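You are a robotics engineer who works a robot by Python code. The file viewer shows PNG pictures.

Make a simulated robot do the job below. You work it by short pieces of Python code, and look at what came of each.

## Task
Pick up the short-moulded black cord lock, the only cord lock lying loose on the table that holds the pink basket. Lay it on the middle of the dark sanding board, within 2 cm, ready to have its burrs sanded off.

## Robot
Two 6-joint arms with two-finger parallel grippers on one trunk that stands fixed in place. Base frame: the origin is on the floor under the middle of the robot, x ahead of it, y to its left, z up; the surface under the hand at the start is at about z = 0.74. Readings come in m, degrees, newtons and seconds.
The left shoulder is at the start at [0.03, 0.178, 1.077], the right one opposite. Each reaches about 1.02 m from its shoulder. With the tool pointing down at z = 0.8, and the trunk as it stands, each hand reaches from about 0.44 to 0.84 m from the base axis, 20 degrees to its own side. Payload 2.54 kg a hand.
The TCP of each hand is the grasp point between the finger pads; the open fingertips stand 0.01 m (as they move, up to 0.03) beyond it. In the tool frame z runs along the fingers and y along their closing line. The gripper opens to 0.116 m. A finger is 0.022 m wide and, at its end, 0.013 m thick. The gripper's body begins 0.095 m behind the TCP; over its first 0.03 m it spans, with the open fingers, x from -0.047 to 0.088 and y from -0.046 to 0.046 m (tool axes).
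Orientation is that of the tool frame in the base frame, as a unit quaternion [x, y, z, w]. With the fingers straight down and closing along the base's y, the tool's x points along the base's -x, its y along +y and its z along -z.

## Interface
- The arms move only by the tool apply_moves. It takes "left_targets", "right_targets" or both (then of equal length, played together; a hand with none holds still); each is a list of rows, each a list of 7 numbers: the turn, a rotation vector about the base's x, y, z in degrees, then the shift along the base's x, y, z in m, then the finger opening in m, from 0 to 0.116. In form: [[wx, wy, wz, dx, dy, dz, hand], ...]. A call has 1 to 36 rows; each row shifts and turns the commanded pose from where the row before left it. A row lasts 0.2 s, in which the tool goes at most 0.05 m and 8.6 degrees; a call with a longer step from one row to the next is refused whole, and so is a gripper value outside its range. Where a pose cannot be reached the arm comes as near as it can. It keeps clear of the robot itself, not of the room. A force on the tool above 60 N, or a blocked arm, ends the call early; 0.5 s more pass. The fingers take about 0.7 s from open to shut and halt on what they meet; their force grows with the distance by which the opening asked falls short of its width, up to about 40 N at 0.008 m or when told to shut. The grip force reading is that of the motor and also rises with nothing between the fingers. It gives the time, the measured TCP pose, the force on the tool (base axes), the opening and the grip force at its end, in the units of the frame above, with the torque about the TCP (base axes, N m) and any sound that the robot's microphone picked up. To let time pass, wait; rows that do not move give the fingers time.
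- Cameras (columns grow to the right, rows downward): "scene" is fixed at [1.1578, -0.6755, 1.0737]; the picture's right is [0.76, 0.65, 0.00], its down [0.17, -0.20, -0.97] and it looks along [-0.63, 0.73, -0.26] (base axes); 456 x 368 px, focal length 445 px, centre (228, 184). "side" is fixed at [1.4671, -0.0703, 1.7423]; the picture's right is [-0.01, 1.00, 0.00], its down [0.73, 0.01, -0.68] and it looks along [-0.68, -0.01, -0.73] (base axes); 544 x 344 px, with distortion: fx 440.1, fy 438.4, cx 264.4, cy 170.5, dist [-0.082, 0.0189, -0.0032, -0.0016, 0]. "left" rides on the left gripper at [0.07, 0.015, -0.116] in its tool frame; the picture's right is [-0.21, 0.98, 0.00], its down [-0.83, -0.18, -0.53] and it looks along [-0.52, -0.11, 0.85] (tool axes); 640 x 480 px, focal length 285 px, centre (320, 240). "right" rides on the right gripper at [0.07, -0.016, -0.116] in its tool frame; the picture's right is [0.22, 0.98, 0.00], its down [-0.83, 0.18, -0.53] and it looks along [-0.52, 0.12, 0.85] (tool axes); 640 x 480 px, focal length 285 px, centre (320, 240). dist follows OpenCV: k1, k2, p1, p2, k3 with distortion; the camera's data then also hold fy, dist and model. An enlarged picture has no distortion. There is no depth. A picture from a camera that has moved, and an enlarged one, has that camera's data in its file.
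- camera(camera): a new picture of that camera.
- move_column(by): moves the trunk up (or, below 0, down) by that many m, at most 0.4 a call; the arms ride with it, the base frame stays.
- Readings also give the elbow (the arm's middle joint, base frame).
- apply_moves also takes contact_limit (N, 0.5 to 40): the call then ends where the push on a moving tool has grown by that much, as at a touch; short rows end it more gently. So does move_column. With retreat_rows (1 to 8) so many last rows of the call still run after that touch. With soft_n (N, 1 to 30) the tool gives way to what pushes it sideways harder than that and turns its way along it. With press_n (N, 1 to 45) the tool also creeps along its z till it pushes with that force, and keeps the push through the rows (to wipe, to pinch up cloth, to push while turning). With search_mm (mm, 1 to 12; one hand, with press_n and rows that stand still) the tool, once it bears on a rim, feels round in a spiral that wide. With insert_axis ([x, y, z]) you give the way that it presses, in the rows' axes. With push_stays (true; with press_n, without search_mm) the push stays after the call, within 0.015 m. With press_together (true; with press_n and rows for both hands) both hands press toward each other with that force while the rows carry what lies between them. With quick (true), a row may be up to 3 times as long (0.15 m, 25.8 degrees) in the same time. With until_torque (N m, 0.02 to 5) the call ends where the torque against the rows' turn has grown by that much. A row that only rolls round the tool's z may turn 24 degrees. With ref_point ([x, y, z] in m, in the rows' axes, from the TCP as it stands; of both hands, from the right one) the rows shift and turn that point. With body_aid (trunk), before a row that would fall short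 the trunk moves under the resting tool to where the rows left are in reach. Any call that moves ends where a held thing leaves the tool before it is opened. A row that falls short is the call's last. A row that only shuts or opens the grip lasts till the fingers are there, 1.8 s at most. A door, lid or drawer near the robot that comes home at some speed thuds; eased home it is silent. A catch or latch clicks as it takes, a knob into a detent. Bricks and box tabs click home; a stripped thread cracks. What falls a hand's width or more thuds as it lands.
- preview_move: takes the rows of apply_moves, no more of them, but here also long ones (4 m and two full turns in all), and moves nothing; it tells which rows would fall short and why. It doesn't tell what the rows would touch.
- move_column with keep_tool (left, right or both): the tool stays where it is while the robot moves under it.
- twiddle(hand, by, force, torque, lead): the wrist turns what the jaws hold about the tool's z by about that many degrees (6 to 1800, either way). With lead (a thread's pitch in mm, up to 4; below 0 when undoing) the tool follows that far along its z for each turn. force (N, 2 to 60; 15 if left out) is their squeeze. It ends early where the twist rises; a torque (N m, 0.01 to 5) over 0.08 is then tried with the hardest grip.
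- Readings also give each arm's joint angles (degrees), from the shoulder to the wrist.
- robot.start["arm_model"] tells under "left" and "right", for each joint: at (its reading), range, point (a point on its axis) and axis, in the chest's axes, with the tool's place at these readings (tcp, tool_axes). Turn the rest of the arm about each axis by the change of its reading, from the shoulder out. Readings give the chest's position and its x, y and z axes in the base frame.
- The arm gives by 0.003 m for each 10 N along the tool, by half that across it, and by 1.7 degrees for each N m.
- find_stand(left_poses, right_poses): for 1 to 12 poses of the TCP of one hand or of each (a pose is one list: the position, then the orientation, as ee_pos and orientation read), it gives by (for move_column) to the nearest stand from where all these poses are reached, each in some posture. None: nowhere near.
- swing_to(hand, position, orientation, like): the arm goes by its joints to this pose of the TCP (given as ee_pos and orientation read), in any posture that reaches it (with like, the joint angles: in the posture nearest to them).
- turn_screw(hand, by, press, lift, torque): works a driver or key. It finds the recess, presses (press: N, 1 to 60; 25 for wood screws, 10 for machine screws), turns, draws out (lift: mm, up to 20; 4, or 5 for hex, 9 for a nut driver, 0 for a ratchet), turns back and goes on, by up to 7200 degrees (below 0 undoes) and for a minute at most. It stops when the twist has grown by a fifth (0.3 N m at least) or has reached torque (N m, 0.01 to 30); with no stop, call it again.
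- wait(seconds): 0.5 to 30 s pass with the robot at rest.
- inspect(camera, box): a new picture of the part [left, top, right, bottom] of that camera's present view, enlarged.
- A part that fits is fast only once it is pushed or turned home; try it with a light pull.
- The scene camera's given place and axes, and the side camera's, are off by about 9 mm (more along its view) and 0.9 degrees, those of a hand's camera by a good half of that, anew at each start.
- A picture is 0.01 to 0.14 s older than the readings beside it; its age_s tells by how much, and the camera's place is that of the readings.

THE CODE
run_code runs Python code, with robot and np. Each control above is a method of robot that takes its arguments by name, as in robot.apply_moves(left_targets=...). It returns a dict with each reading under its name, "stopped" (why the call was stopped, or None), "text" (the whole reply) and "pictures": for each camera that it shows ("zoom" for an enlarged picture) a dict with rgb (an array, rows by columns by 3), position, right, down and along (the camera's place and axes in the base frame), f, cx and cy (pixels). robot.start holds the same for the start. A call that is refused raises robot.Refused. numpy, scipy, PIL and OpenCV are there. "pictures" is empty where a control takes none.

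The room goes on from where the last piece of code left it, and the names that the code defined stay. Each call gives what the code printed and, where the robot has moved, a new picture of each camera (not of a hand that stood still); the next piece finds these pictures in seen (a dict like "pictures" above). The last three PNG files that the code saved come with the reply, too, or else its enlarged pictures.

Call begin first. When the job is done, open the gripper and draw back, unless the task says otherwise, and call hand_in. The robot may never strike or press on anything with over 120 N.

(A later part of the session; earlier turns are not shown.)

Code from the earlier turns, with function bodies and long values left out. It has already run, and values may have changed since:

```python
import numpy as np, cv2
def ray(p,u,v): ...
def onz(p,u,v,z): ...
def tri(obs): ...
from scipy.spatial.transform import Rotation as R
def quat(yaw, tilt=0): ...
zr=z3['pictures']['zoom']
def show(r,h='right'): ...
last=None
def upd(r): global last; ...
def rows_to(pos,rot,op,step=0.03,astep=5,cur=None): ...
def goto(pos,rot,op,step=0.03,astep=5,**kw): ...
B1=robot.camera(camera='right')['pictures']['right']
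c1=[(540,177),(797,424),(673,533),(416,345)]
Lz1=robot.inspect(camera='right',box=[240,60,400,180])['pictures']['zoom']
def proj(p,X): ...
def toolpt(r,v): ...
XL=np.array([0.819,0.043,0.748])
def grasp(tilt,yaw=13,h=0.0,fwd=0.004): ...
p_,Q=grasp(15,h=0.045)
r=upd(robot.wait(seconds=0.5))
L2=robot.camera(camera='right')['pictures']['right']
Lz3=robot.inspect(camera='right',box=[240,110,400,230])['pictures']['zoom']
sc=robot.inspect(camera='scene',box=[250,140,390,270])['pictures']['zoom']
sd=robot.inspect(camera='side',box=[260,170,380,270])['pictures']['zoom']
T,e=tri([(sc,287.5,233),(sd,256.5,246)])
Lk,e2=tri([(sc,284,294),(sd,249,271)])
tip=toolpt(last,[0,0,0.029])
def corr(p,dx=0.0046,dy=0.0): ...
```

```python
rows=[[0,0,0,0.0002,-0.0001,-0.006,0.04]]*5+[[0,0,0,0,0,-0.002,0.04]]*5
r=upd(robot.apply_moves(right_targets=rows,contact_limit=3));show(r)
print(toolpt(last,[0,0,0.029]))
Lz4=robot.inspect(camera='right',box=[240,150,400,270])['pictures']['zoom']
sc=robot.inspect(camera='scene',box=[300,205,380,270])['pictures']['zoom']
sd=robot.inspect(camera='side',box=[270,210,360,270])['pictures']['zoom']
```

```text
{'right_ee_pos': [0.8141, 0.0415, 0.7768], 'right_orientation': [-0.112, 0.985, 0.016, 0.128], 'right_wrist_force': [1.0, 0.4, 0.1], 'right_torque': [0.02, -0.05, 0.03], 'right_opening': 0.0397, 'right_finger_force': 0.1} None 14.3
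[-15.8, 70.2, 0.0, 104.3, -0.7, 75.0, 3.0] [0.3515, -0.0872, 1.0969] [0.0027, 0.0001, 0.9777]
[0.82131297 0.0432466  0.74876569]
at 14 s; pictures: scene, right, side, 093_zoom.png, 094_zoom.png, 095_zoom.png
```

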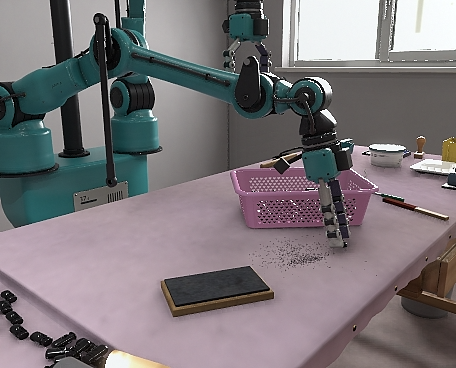

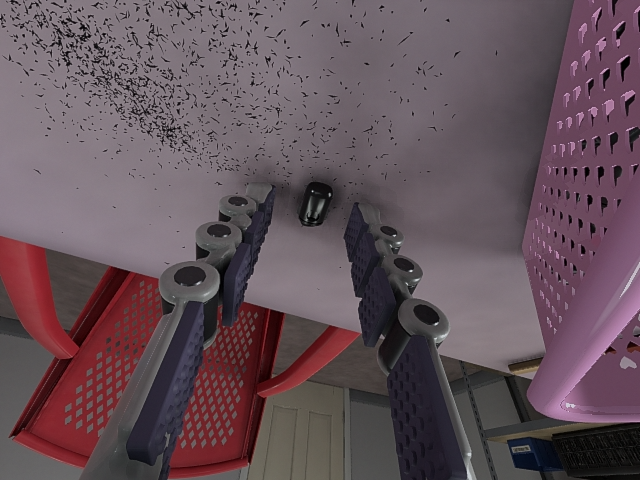

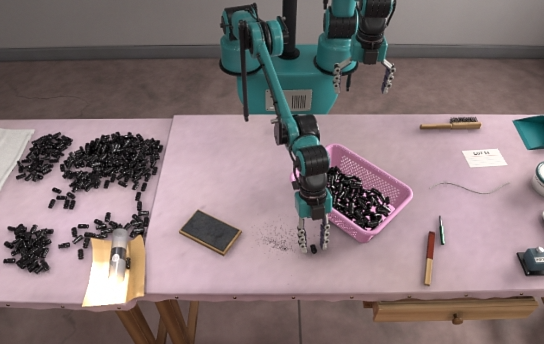

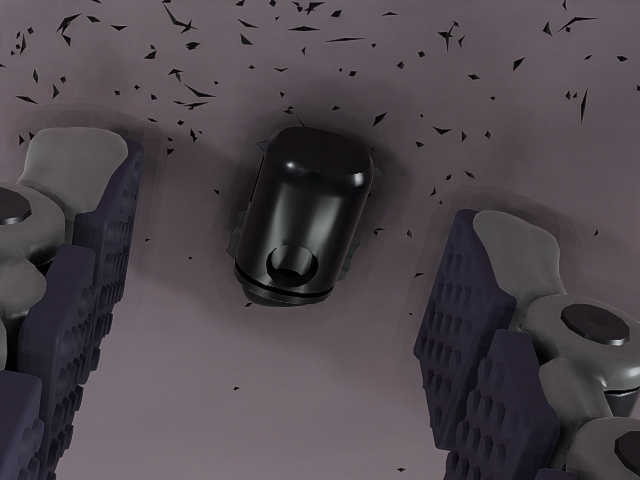

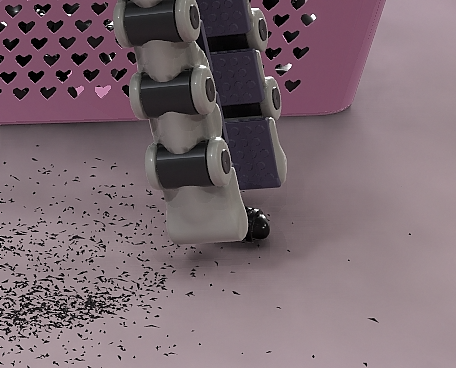

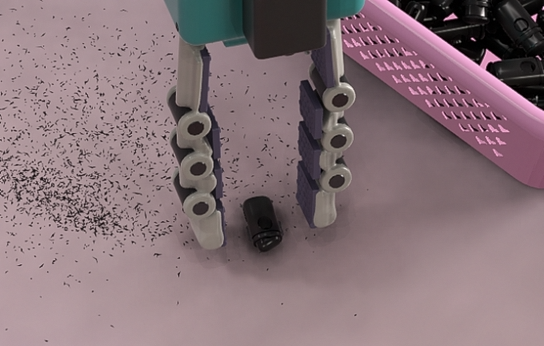

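```python
rows=[[0,0,0,0,0,-0.001,0.04]]*10
r=upd(robot.apply_moves(right_targets=rows,contact_limit=2.5));show(r)
print(toolpt(last,[0,0,0.029]))
r=upd(robot.wait(seconds=0.5));show(r)
Lz4=robot.inspect(camera='right',box=[240,150,400,270])['pictures']['zoom']
sc=robot.inspect(camera='scene',box=[300,205,380,270])['pictures']['zoom']
```

```text
{'right_ee_pos': [0.8152, 0.042, 0.7715], 'right_orientation': [-0.112, 0.985, 0.015, 0.128], 'right_wrist_force': [0.7, 0.2, -0.4], 'right_torque': [0.02, -0.03, 0.01], 'right_opening': 0.0397, 'right_finger_force': 0.1} stopped in row 8 (right hand): the force on the tool changed by as much as was asked; the commanded pose now lies on the row's line, as far along as the tool got 16.5
[-15.9, 70.6, 0.0, 104.9, -0.7, 75.0, 3.1] [0.3502, -0.0858, 1.0954] [0.0027, 0.0001, 0.9777]
[0.82241969 0.04368949 0.74346392]
{'right_ee_pos': [0.8152, 0.042, 0.7715], 'right_orientation': [-0.112, 0.985, 0.015, 0.128], 'right_wrist_force': [0.1, 0.6, 0.8], 'right_mean force': [-0.29, -0.39, -0.21], 'right_torque': [-0.02, -0.01, 0.02], 'right_opening': 0.0397, 'right_finger_force': 0.1} None 17.0
[-15.9, 70.6, 0.0, 104.9, -0.7, 75.0, 3.1] [0.3502, -0.0858, 1.0954] [0.0027, 0.0001, 0.9777]
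at 17 s; pictures: scene, right, side, 099_zoom.png, 100_zoom.png
```

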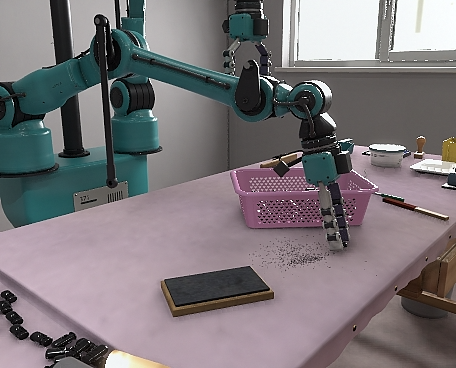

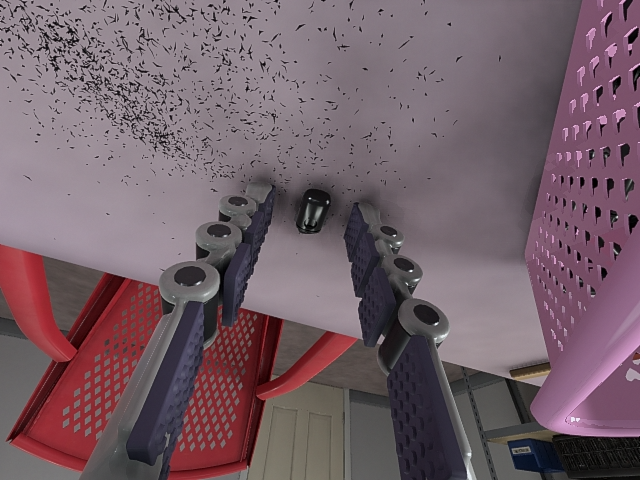

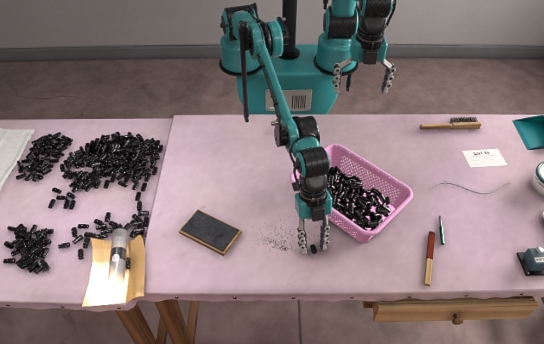

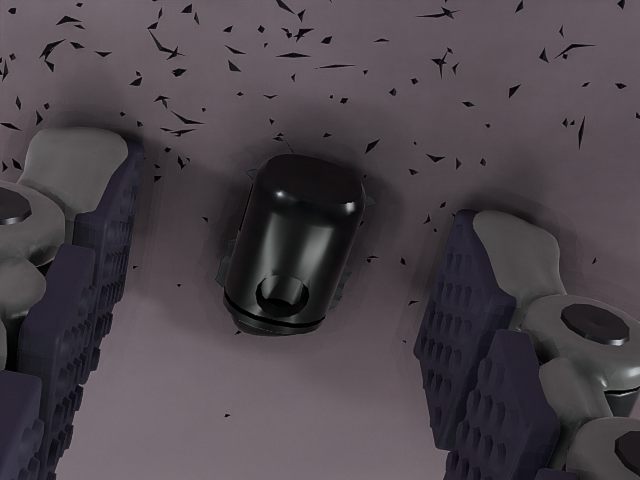

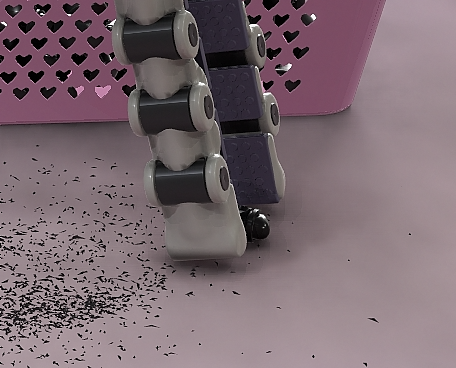

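```python
r=upd(robot.apply_moves(right_targets=[[0,0,0,0,0,0.0015,0.04],[0,0,0,0,0,0,0.04]]));show(r)
r=upd(robot.apply_moves(right_targets=[[0,0,0,0,0,0,o] for o in (0.032,0.025,0.019,0.014,0.008,0.008,0.008)]));show(r)
Lz5=robot.inspect(camera='right',box=[240,150,400,270])['pictures']['zoom']
sc=robot.inspect(camera='scene',box=[300,205,380,270])['pictures']['zoom']
sd=robot.inspect(camera='side',box=[270,210,360,270])['pictures']['zoom']
```

```text
{'right_ee_pos': [0.8138, 0.0419, 0.7732], 'right_orientation': [-0.112, 0.985, 0.016, 0.128], 'right_wrist_force': [0.4, -0.3, 0.0], 'right_torque': [0.02, -0.02, 0.02], 'right_opening': 0.0397, 'right_finger_force': 0.1} None 17.6
[-15.9, 70.6, 0.0, 104.7, -0.7, 75.0, 3.1] [0.3512, -0.0905, 1.0969] [0.0027, 0.0001, 0.9777]
{'right_ee_pos': [0.8143, 0.0433, 0.7736], 'right_orientation': [-0.111, 0.985, 0.016, 0.128], 'right_wrist_force': [-0.4, -0.1, 0.1], 'right_mean force': [-0.05, -0.13, 0.07], 'right_torque': [0.02, 0.05, 0.01], 'right_opening': 0.0144, 'right_finger_force': 23.5} None 20.3
[-15.9, 70.4, 0.0, 104.7, -0.6, 75.0, 3.1] [0.3497, -0.0888, 1.0966] [0.0027, 0.0002, 0.9777]
at 20 s; pictures: scene, right, side, 104_zoom.png, 105_zoom.png, 106_zoom.png
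```

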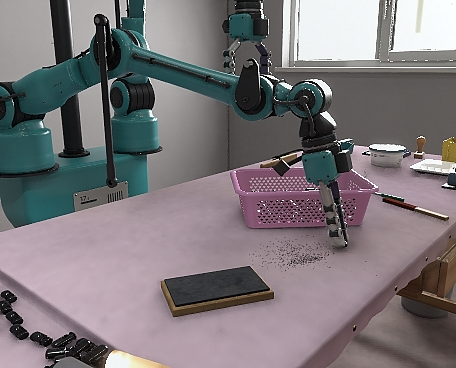

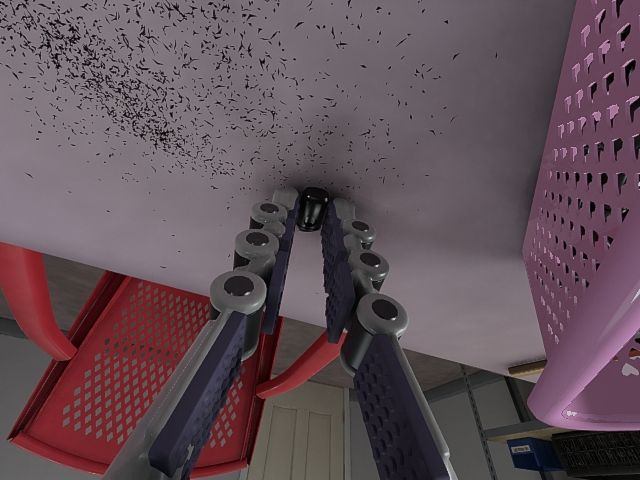

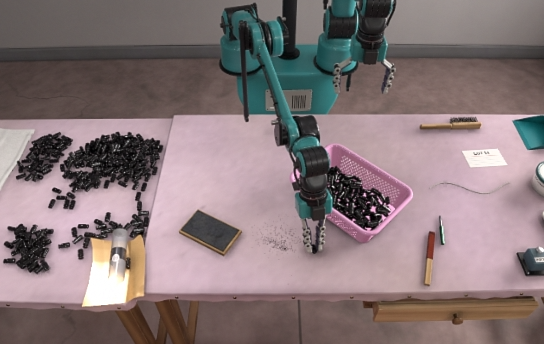

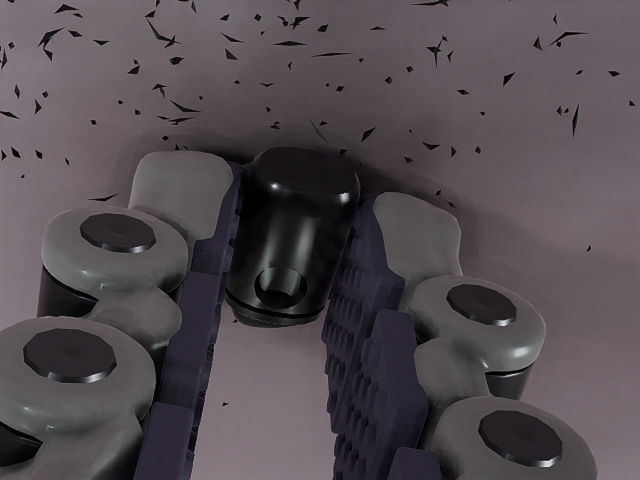

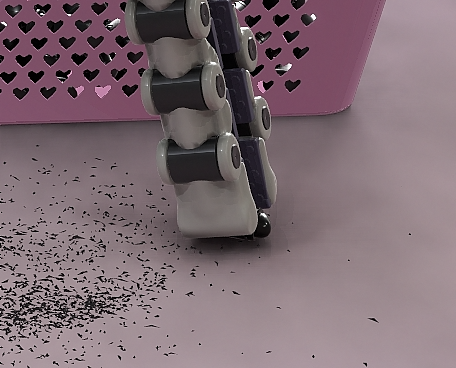

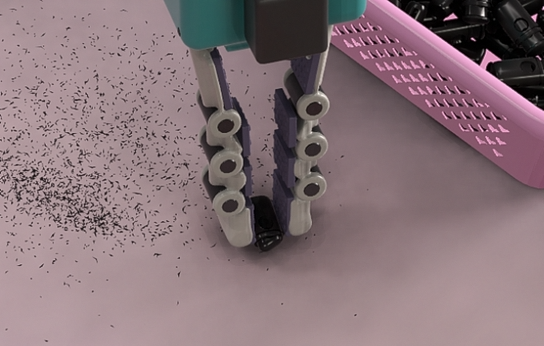

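```python
G=last
Rg=R.from_quat(G['right_orientation'])
lock_tool=Rg.inv().apply(np.array([0.820,0.0442,0.748])-np.array(G['right_ee_pos']));print(lock_tool)
r=upd(robot.apply_moves(right_targets=[[0,0,0,0,0,0.004,0.008]]*2+[[0,0,0,-0.001,-0.001,0.012,0.008]]*5));show(r)
Lz6=robot.inspect(camera='right',box=[240,150,400,270])['pictures']['zoom']
sc=robot.inspect(camera='scene',box=[290,170,390,260])['pictures']['zoom']
```

```text
[ 0.00098579 -0.00047298  0.02621954]
{'right_ee_pos': [0.8112, 0.0379, 0.8428], 'right_orientation': [-0.111, 0.985, 0.016, 0.128], 'right_wrist_force': [0.7, 0.2, 0.3], 'right_torque': [-0.01, -0.03, 0.0], 'right_opening': 0.0144, 'right_finger_force': 24.0} None 22.2
[-15.7, 65.0, 0.0, 98.1, -0.5, 75.0, 2.9] [0.3372, -0.0922, 1.1301] [0.0026, 0.0001, 0.9777]
at 22 s; pictures: scene, right, side, 109_zoom.png, 110_zoom.png
```

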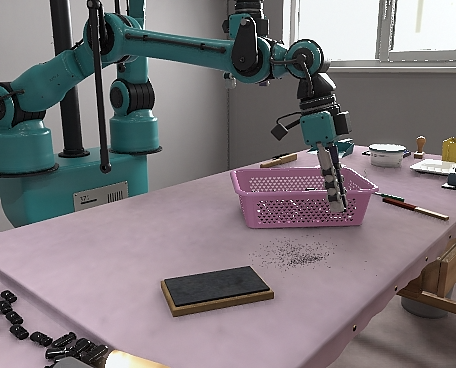

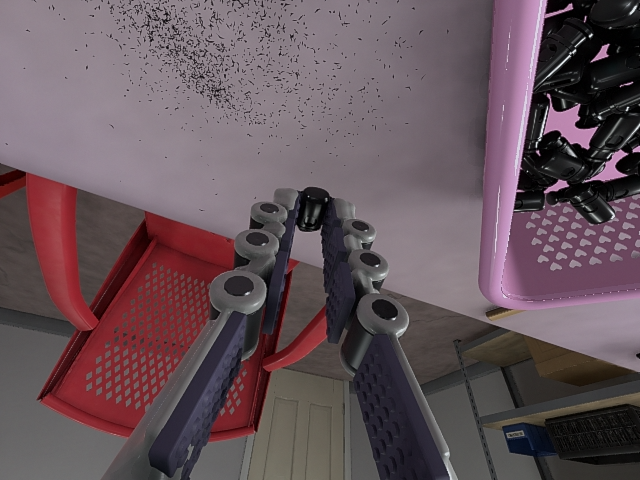

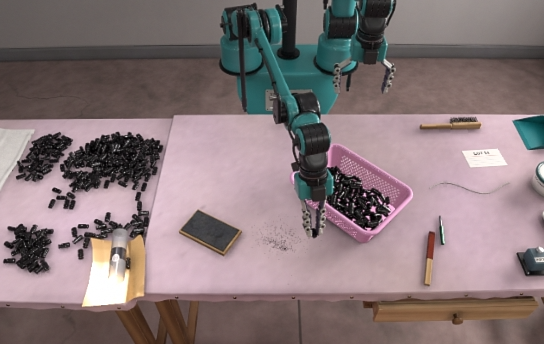

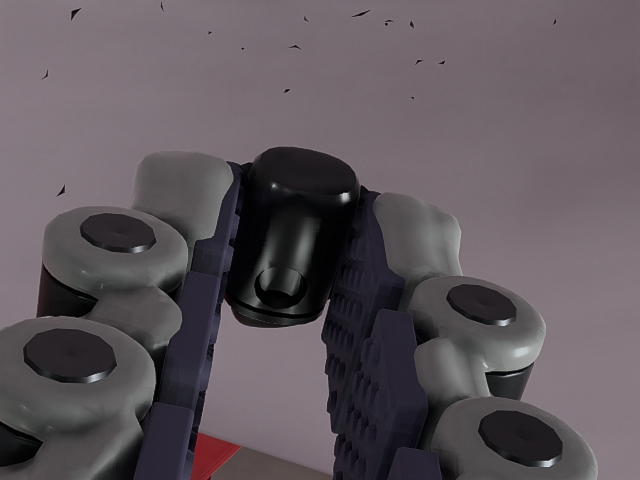

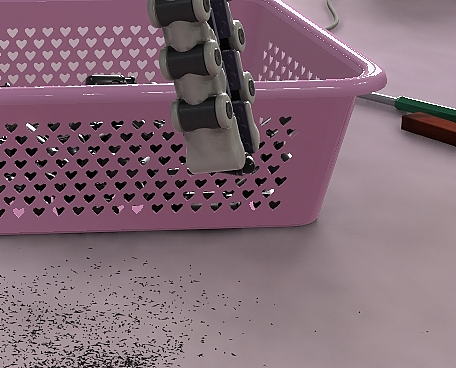

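```python
Bc=np.array([0.763,-0.239,0.759])
Q=quat(13,15)
p_=Bc+[0,0,0.007+0.05]-Q.apply(lock_tool)
rows=rows_to(p_,Q,0.008,step=0.02)
print(robot.preview_move(right_targets=rows+[[0,0,0,0,0,-0.05,0.008]])['text'])
r=upd(robot.apply_moves(right_targets=rows));show(r)
r=upd(robot.wait(seconds=0.5))
p_=Bc+[0,0,0.007+0.018]-Q.apply(lock_tool)
r=goto(p_,Q,0.008,step=0.006,contact_limit=4)
print(toolpt(last,lock_tool))
B2=robot.camera(camera='right')['pictures']['right']
sc=robot.inspect(camera='scene',box=[150,225,290,335])['pictures']['zoom']
sd=robot.inspect(camera='side',box=[160,190,260,265])['pictures']['zoom']
```

```text
every row is in reach
{'right_ee_pos': [0.7534, -0.2427, 0.8385], 'right_orientation': [-0.112, 0.985, 0.015, 0.131], 'right_wrist_force': [-0.1, -1.4, -0.7], 'right_torque': [0.0, 0.0, 0.0], 'right_opening': 0.0144, 'right_finger_force': 24.2} None 25.6
[6.8, 48.6, 0.0, 114.4, 5.2, 75.6, -20.4] [0.295, -0.208, 1.2136] [0.0029, -0.0002, 0.979]
{'right_ee_pos': [0.7597, -0.2373, 0.8103], 'right_orientation': [-0.112, 0.985, 0.014, 0.13], 'right_wrist_force': [0.1, -0.6, 0.2], 'right_torque': [0.02, 0.03, -0.01], 'right_opening': 0.0144, 'right_finger_force': 23.7} None 27.8
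[6.3, 51.7, 0.0, 116.9, 5.0, 75.5, -19.9] [0.3046, -0.2088, 1.199] [0.003, -0.0001, 0.979]
[ 0.76551186 -0.23648803  0.78472222]
at 28 s; pictures: scene, right, side, 117_zoom.png, 118_zoom.png
```

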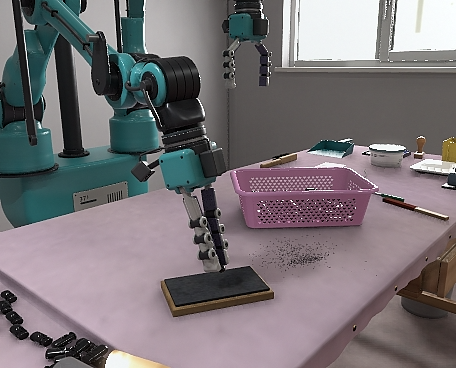

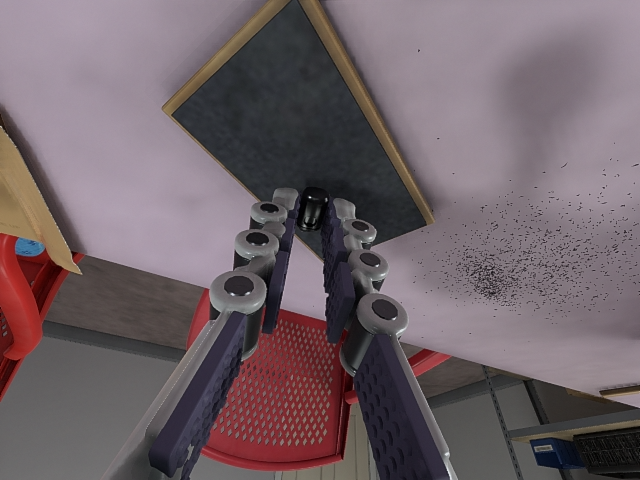

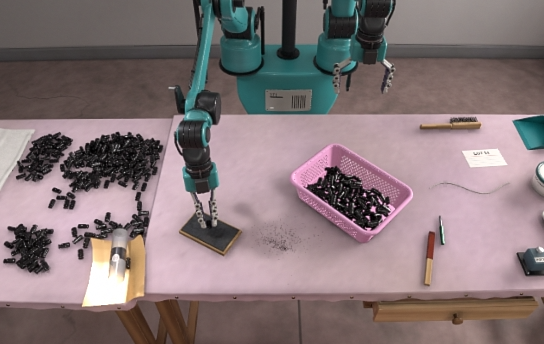

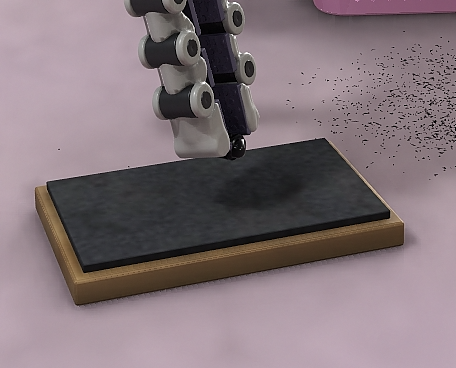

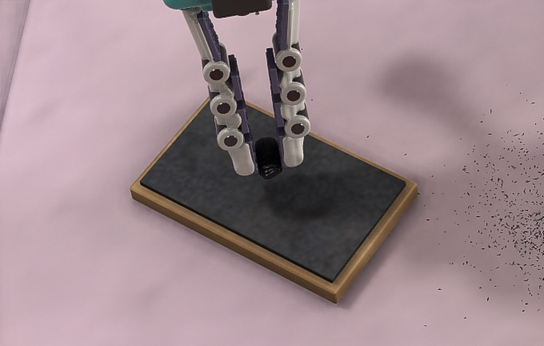

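```python
def diag(c):
    h=[np.array([*p,1.]) for p in c];x=np.cross(np.cross(h[0],h[2]),np.cross(h[1],h[3]));return x[:2]/x[2]
ms=diag([(47,181),(326,138),(390,211),(84,266)]);md=diag([(212,99),(407,183),(333,280),(140,181)])
M,e=tri([(sc,*ms),(sd,*md)]);Lk,e2=tri([(sc,220,143),(sd,268,159)])
print(ms,md,M,e,Lk,e2,'board-lock',M-Lk)
Bm=toolpt(last,lock_tool)+M-Lk;print('board middle',Bm)
for zz in (0.757,0.76): print(zz,(onz(corr(B2),172,115,zz)+onz(corr(B2),428,224,zz))/2, onz(corr(B1),*(diag(c1)/2),zz))
```

```text
[216.64971464 195.83816746] [267.45592181 181.95472601] [ 0.7602361  -0.23215973  0.75504276] [0.0066, 0.0066] [ 0.76087634 -0.22971373  0.7801993 ] [0.0071, 0.0071] board-lock [-0.00064024 -0.00244599 -0.02515654]
board middle [ 0.76487162 -0.23893402  0.75956567]
0.757 [ 0.76279969 -0.237744    0.757     ] [ 0.76523875 -0.23660287  0.757     ]
0.76 [ 0.76083968 -0.23842273  0.76      ] [ 0.76396224 -0.23675306  0.76      ]
at 28 s; pictures: none, as the robot has not moved
```

```python
rows=[[0,0,0,-0.0005,-0.0005,-0.004,0.008]]*3+[[0,0,0,0,0,-0.001,0.008]]*12
r=upd(robot.apply_moves(right_targets=rows,contact_limit=2.5));show(r)
r=upd(robot.wait(seconds=0.5));show(r)
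print(toolpt(last,lock_tool))
Lz7=robot.inspect(camera='right',box=[240,150,400,270])['pictures']['zoom']
sc=robot.inspect(camera='scene',box=[180,245,260,310])['pictures']['zoom']
```

```text
{'right_ee_pos': [0.7568, -0.2379, 0.7888], 'right_orientation': [-0.112, 0.985, 0.014, 0.13], 'right_wrist_force': [-0.2, 0.1, -0.1], 'right_torque': [0.01, -0.03, 0.02], 'right_opening': 0.0144, 'right_finger_force': 23.6} stopped in row 15 (right hand): the force on the tool changed by as much as was asked; the commanded pose now lies on the row's line, as far along as the tool got 31.3
[6.4, 53.0, 0.0, 119.8, 5.0, 75.5, -20.0] [0.3105, -0.2088, 1.1905] [0.0029, -0.0001, 0.979]
{'right_ee_pos': [0.7568, -0.2378, 0.7889], 'right_orientation': [-0.112, 0.985, 0.014, 0.13], 'right_wrist_force': [-0.2, 0.3, 0.6], 'right_mean force': [0.04, 0.18, -0.17], 'right_torque': [0.01, 0.0, 0.0], 'right_opening': 0.0144, 'right_finger_force': 24.6} None 31.8
[6.4, 53.0, 0.0, 119.8, 5.0, 75.5, -20.0] [0.3105, -0.2088, 1.1905] [0.0029, -0.0001, 0.979]
[ 0.76261186 -0.23698803  0.76332222]
at 32 s; pictures: scene, right, side, 122_zoom.png, 123_zoom.png
```

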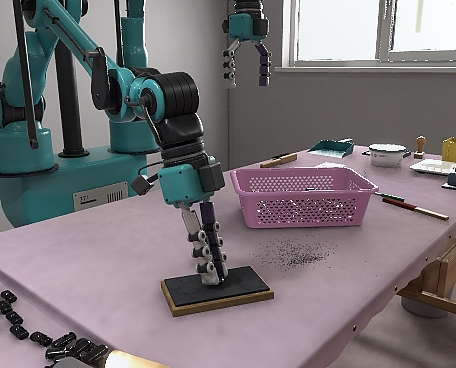

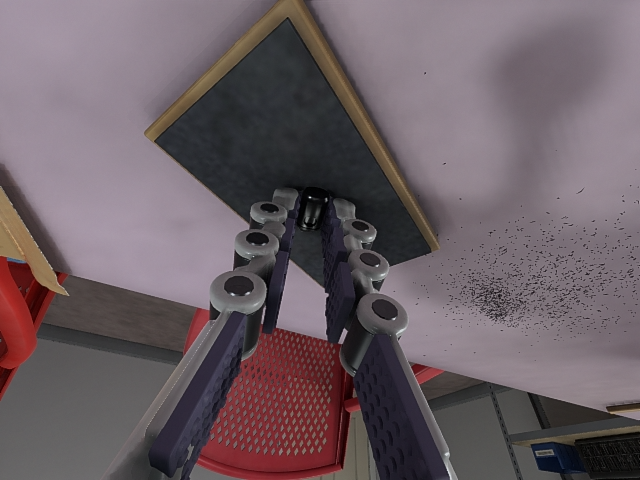

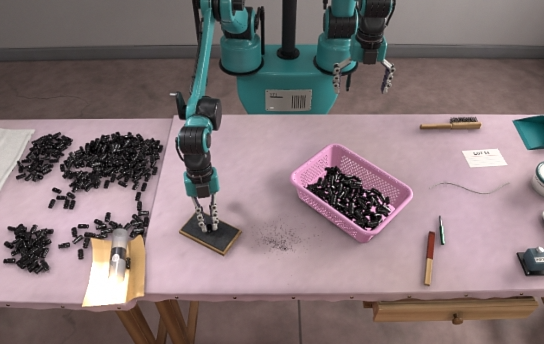

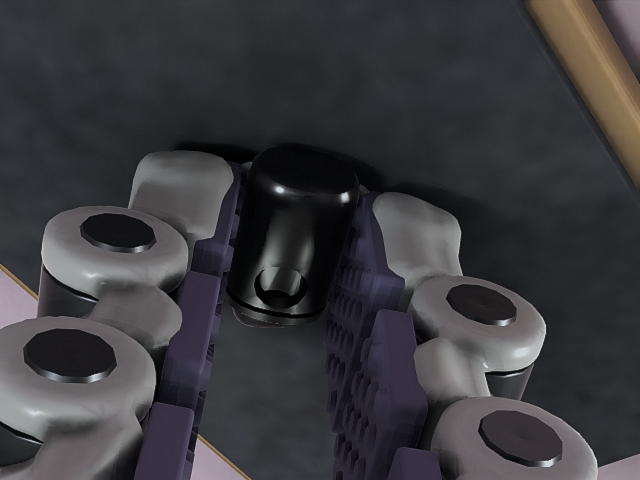

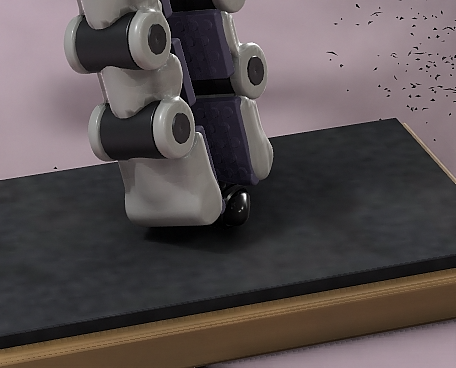

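```python
r=upd(robot.apply_moves(right_targets=[[0,0,0,0,0,0,o] for o in (0.012,0.016,0.020,0.026,0.034,0.034)]));show(r)
r=upd(robot.wait(seconds=1));show(r)
Lz8=robot.inspect(camera='right',box=[240,150,400,270])['pictures']['zoom']
sd=robot.inspect(camera='side',box=[160,190,260,265])['pictures']['zoom']
```

```text
{'right_ee_pos': [0.7568, -0.2383, 0.7889], 'right_orientation': [-0.116, 0.985, 0.016, 0.128], 'right_wrist_force': [0.1, -0.5, -0.1], 'right_mean force': [0.12, -0.11, 0.04], 'right_torque': [0.02, 0.0, 0.0], 'right_opening': 0.0334, 'right_finger_force': 0.1} None 33.7
[6.5, 53.2, 0.0, 119.6, 5.2, 75.8, -20.5] [0.3075, -0.209, 1.1912] [0.0029, -0.0001, 0.979]
{'right_ee_pos': [0.7568, -0.2383, 0.7889], 'right_orientation': [-0.116, 0.985, 0.016, 0.128], 'right_wrist_force': [-0.8, 0.0, -0.5], 'right_mean force': [-0.19, -0.13, 0.01], 'right_torque': [0.02, 0.01, -0.01], 'right_opening': 0.0334, 'right_finger_force': 0.0} None 34.7
[6.5, 53.2, 0.0, 119.6, 5.2, 75.8, -20.5] [0.3075, -0.209, 1.1912] [0.0029, -0.0001, 0.979]
at 35 s; pictures: scene, right, side, 127_zoom.png, 128_zoom.png
```

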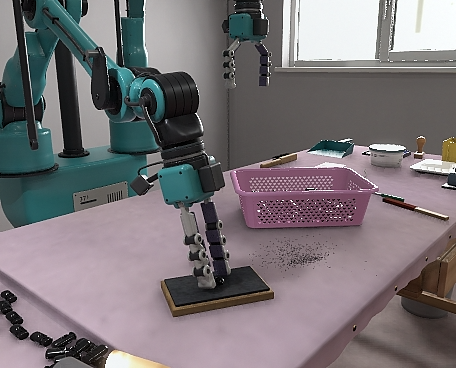

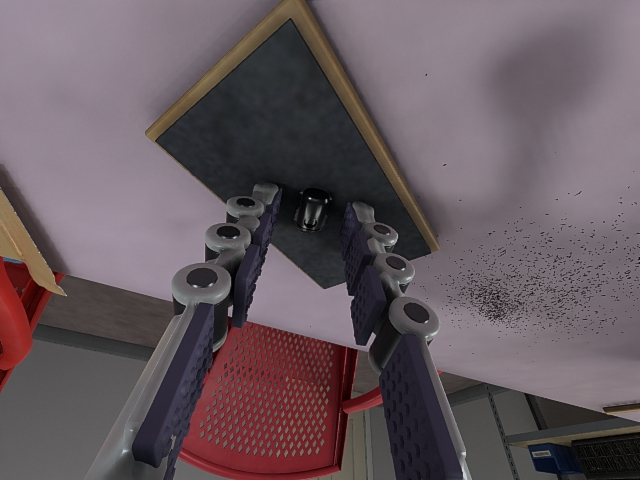

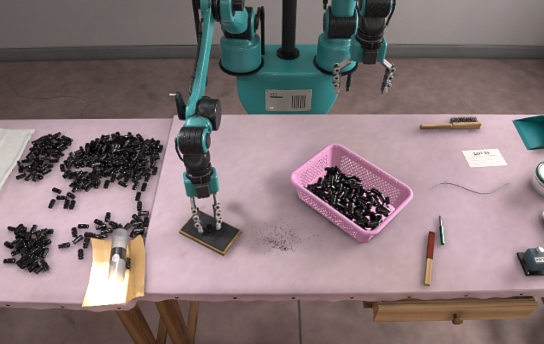

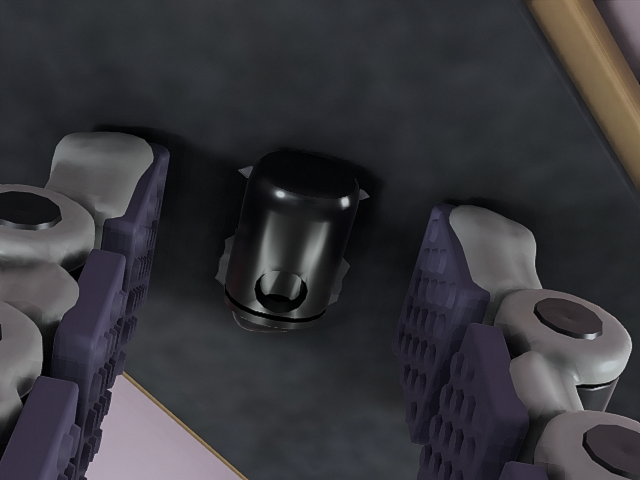

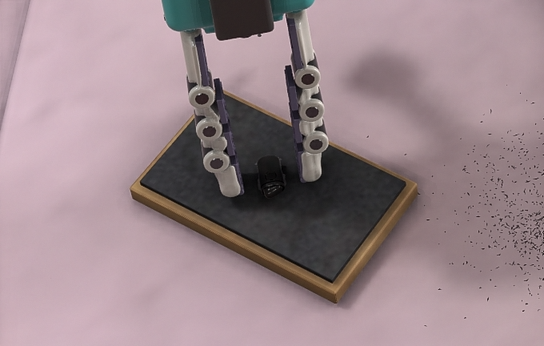

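```python
r=upd(robot.apply_moves(right_targets=[[0,0,0,0,0,0.006,0.034]]*2+[[0,0,0,-0.002,0,0.015,0.034]]*3))
r=goto([0.74,-0.237,0.88],quat(0,0),0.116,step=0.02,astep=4)
F1=robot.camera(camera='right')['pictures']['right']
Fz=robot.inspect(camera='right',box=[170,70,450,280])['pictures']['zoom']
r=goto([0.58,-0.24,0.97],quat(0,0),0.116)
r=upd(robot.wait(seconds=2))
sc=robot.inspect(camera='scene',box=[150,225,290,335])['pictures']['zoom']
sd=robot.inspect(camera='side',box=[160,190,260,265])['pictures']['zoom']
```

```text
{'right_ee_pos': [0.7376, -0.2359, 0.8789], 'right_orientation': [0.0, 1.0, -0.001, 0.003], 'right_wrist_force': [0.0, 0.4, 0.6], 'right_torque': [-0.03, -0.01, -0.03], 'right_opening': 0.1158, 'right_finger_force': 0.1} None 37.9
[4.6, 53.6, 0.0, 100.7, 0.0, 89.4, -4.7] [0.3127, -0.2016, 1.1861] [0.003, -0.0, 0.979]
{'right_ee_pos': [0.5826, -0.2403, 0.9681], 'right_orientation': [0.0, 1.0, 0.0, 0.0], 'right_wrist_force': [0.7, -0.5, -0.2], 'right_torque': [-0.03, 0.01, 0.02], 'right_opening': 0.1158, 'right_finger_force': 0.1} None 39.8
[6.4, 22.9, 0.0, 105.7, 0.0, 89.8, -6.4] [0.1669, -0.1941, 1.306] [0.0026, -0.0001, 0.979]
at 42 s; pictures: scene, right, side, 133_zoom.png, 136_zoom.png, 137_zoom.png
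```

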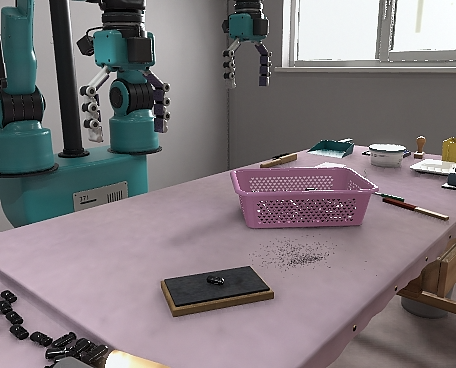

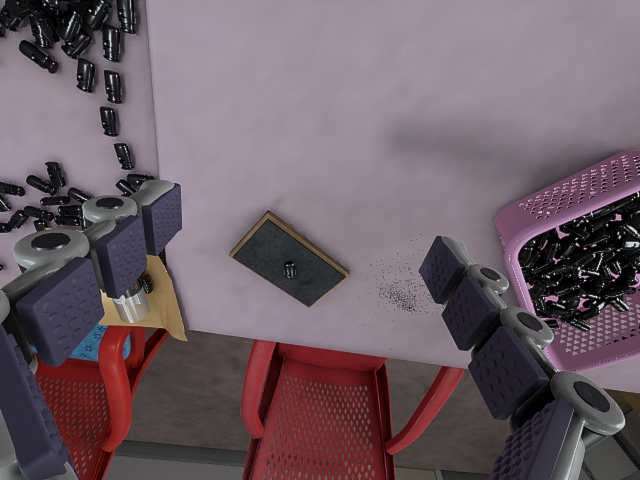

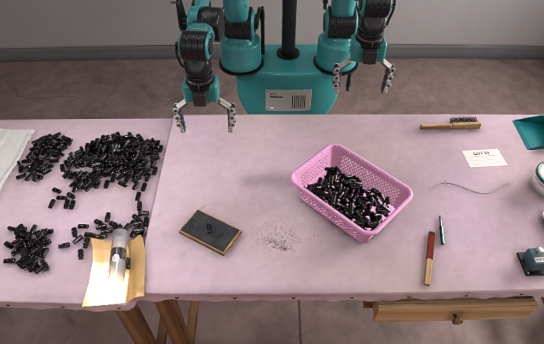

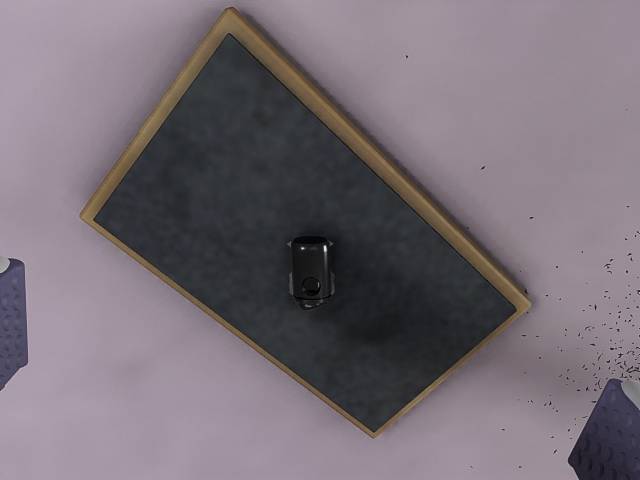

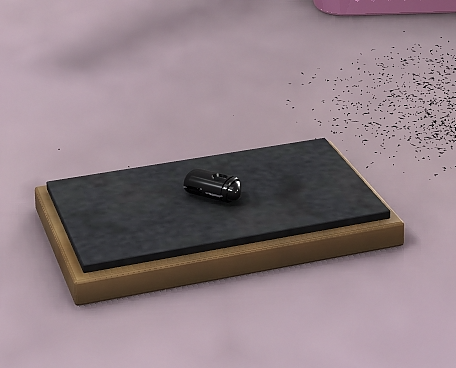

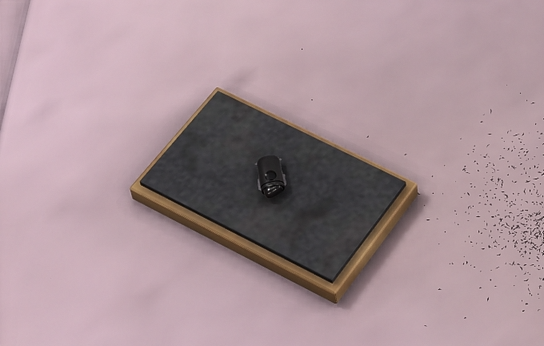

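```python
for n,p,cn,l in (('hand',Fz,[(229,33),(517,310),(373,432),(93,219)],(312,272)),('scene',sc,[(47,181),(326,138),(390,211),(84,266)],(212,187)),('side',sd,[(219,92),(407,183),(333,280),(140,181)],(271,176))):
    d=onz(p,*l,0.7635)-onz(p,*diag(cn),0.7565);print(n,(d[:2]*1000).round(1),'mm')
```

```text
hand [-0.5 -0.3] mm
scene [ 1.7 -5. ] mm
side [ 0.6 -0.8] mm
at 42 s; pictures: none, as the robot has not moved
```

Request:
hand_in()

```text
Handed in.
```

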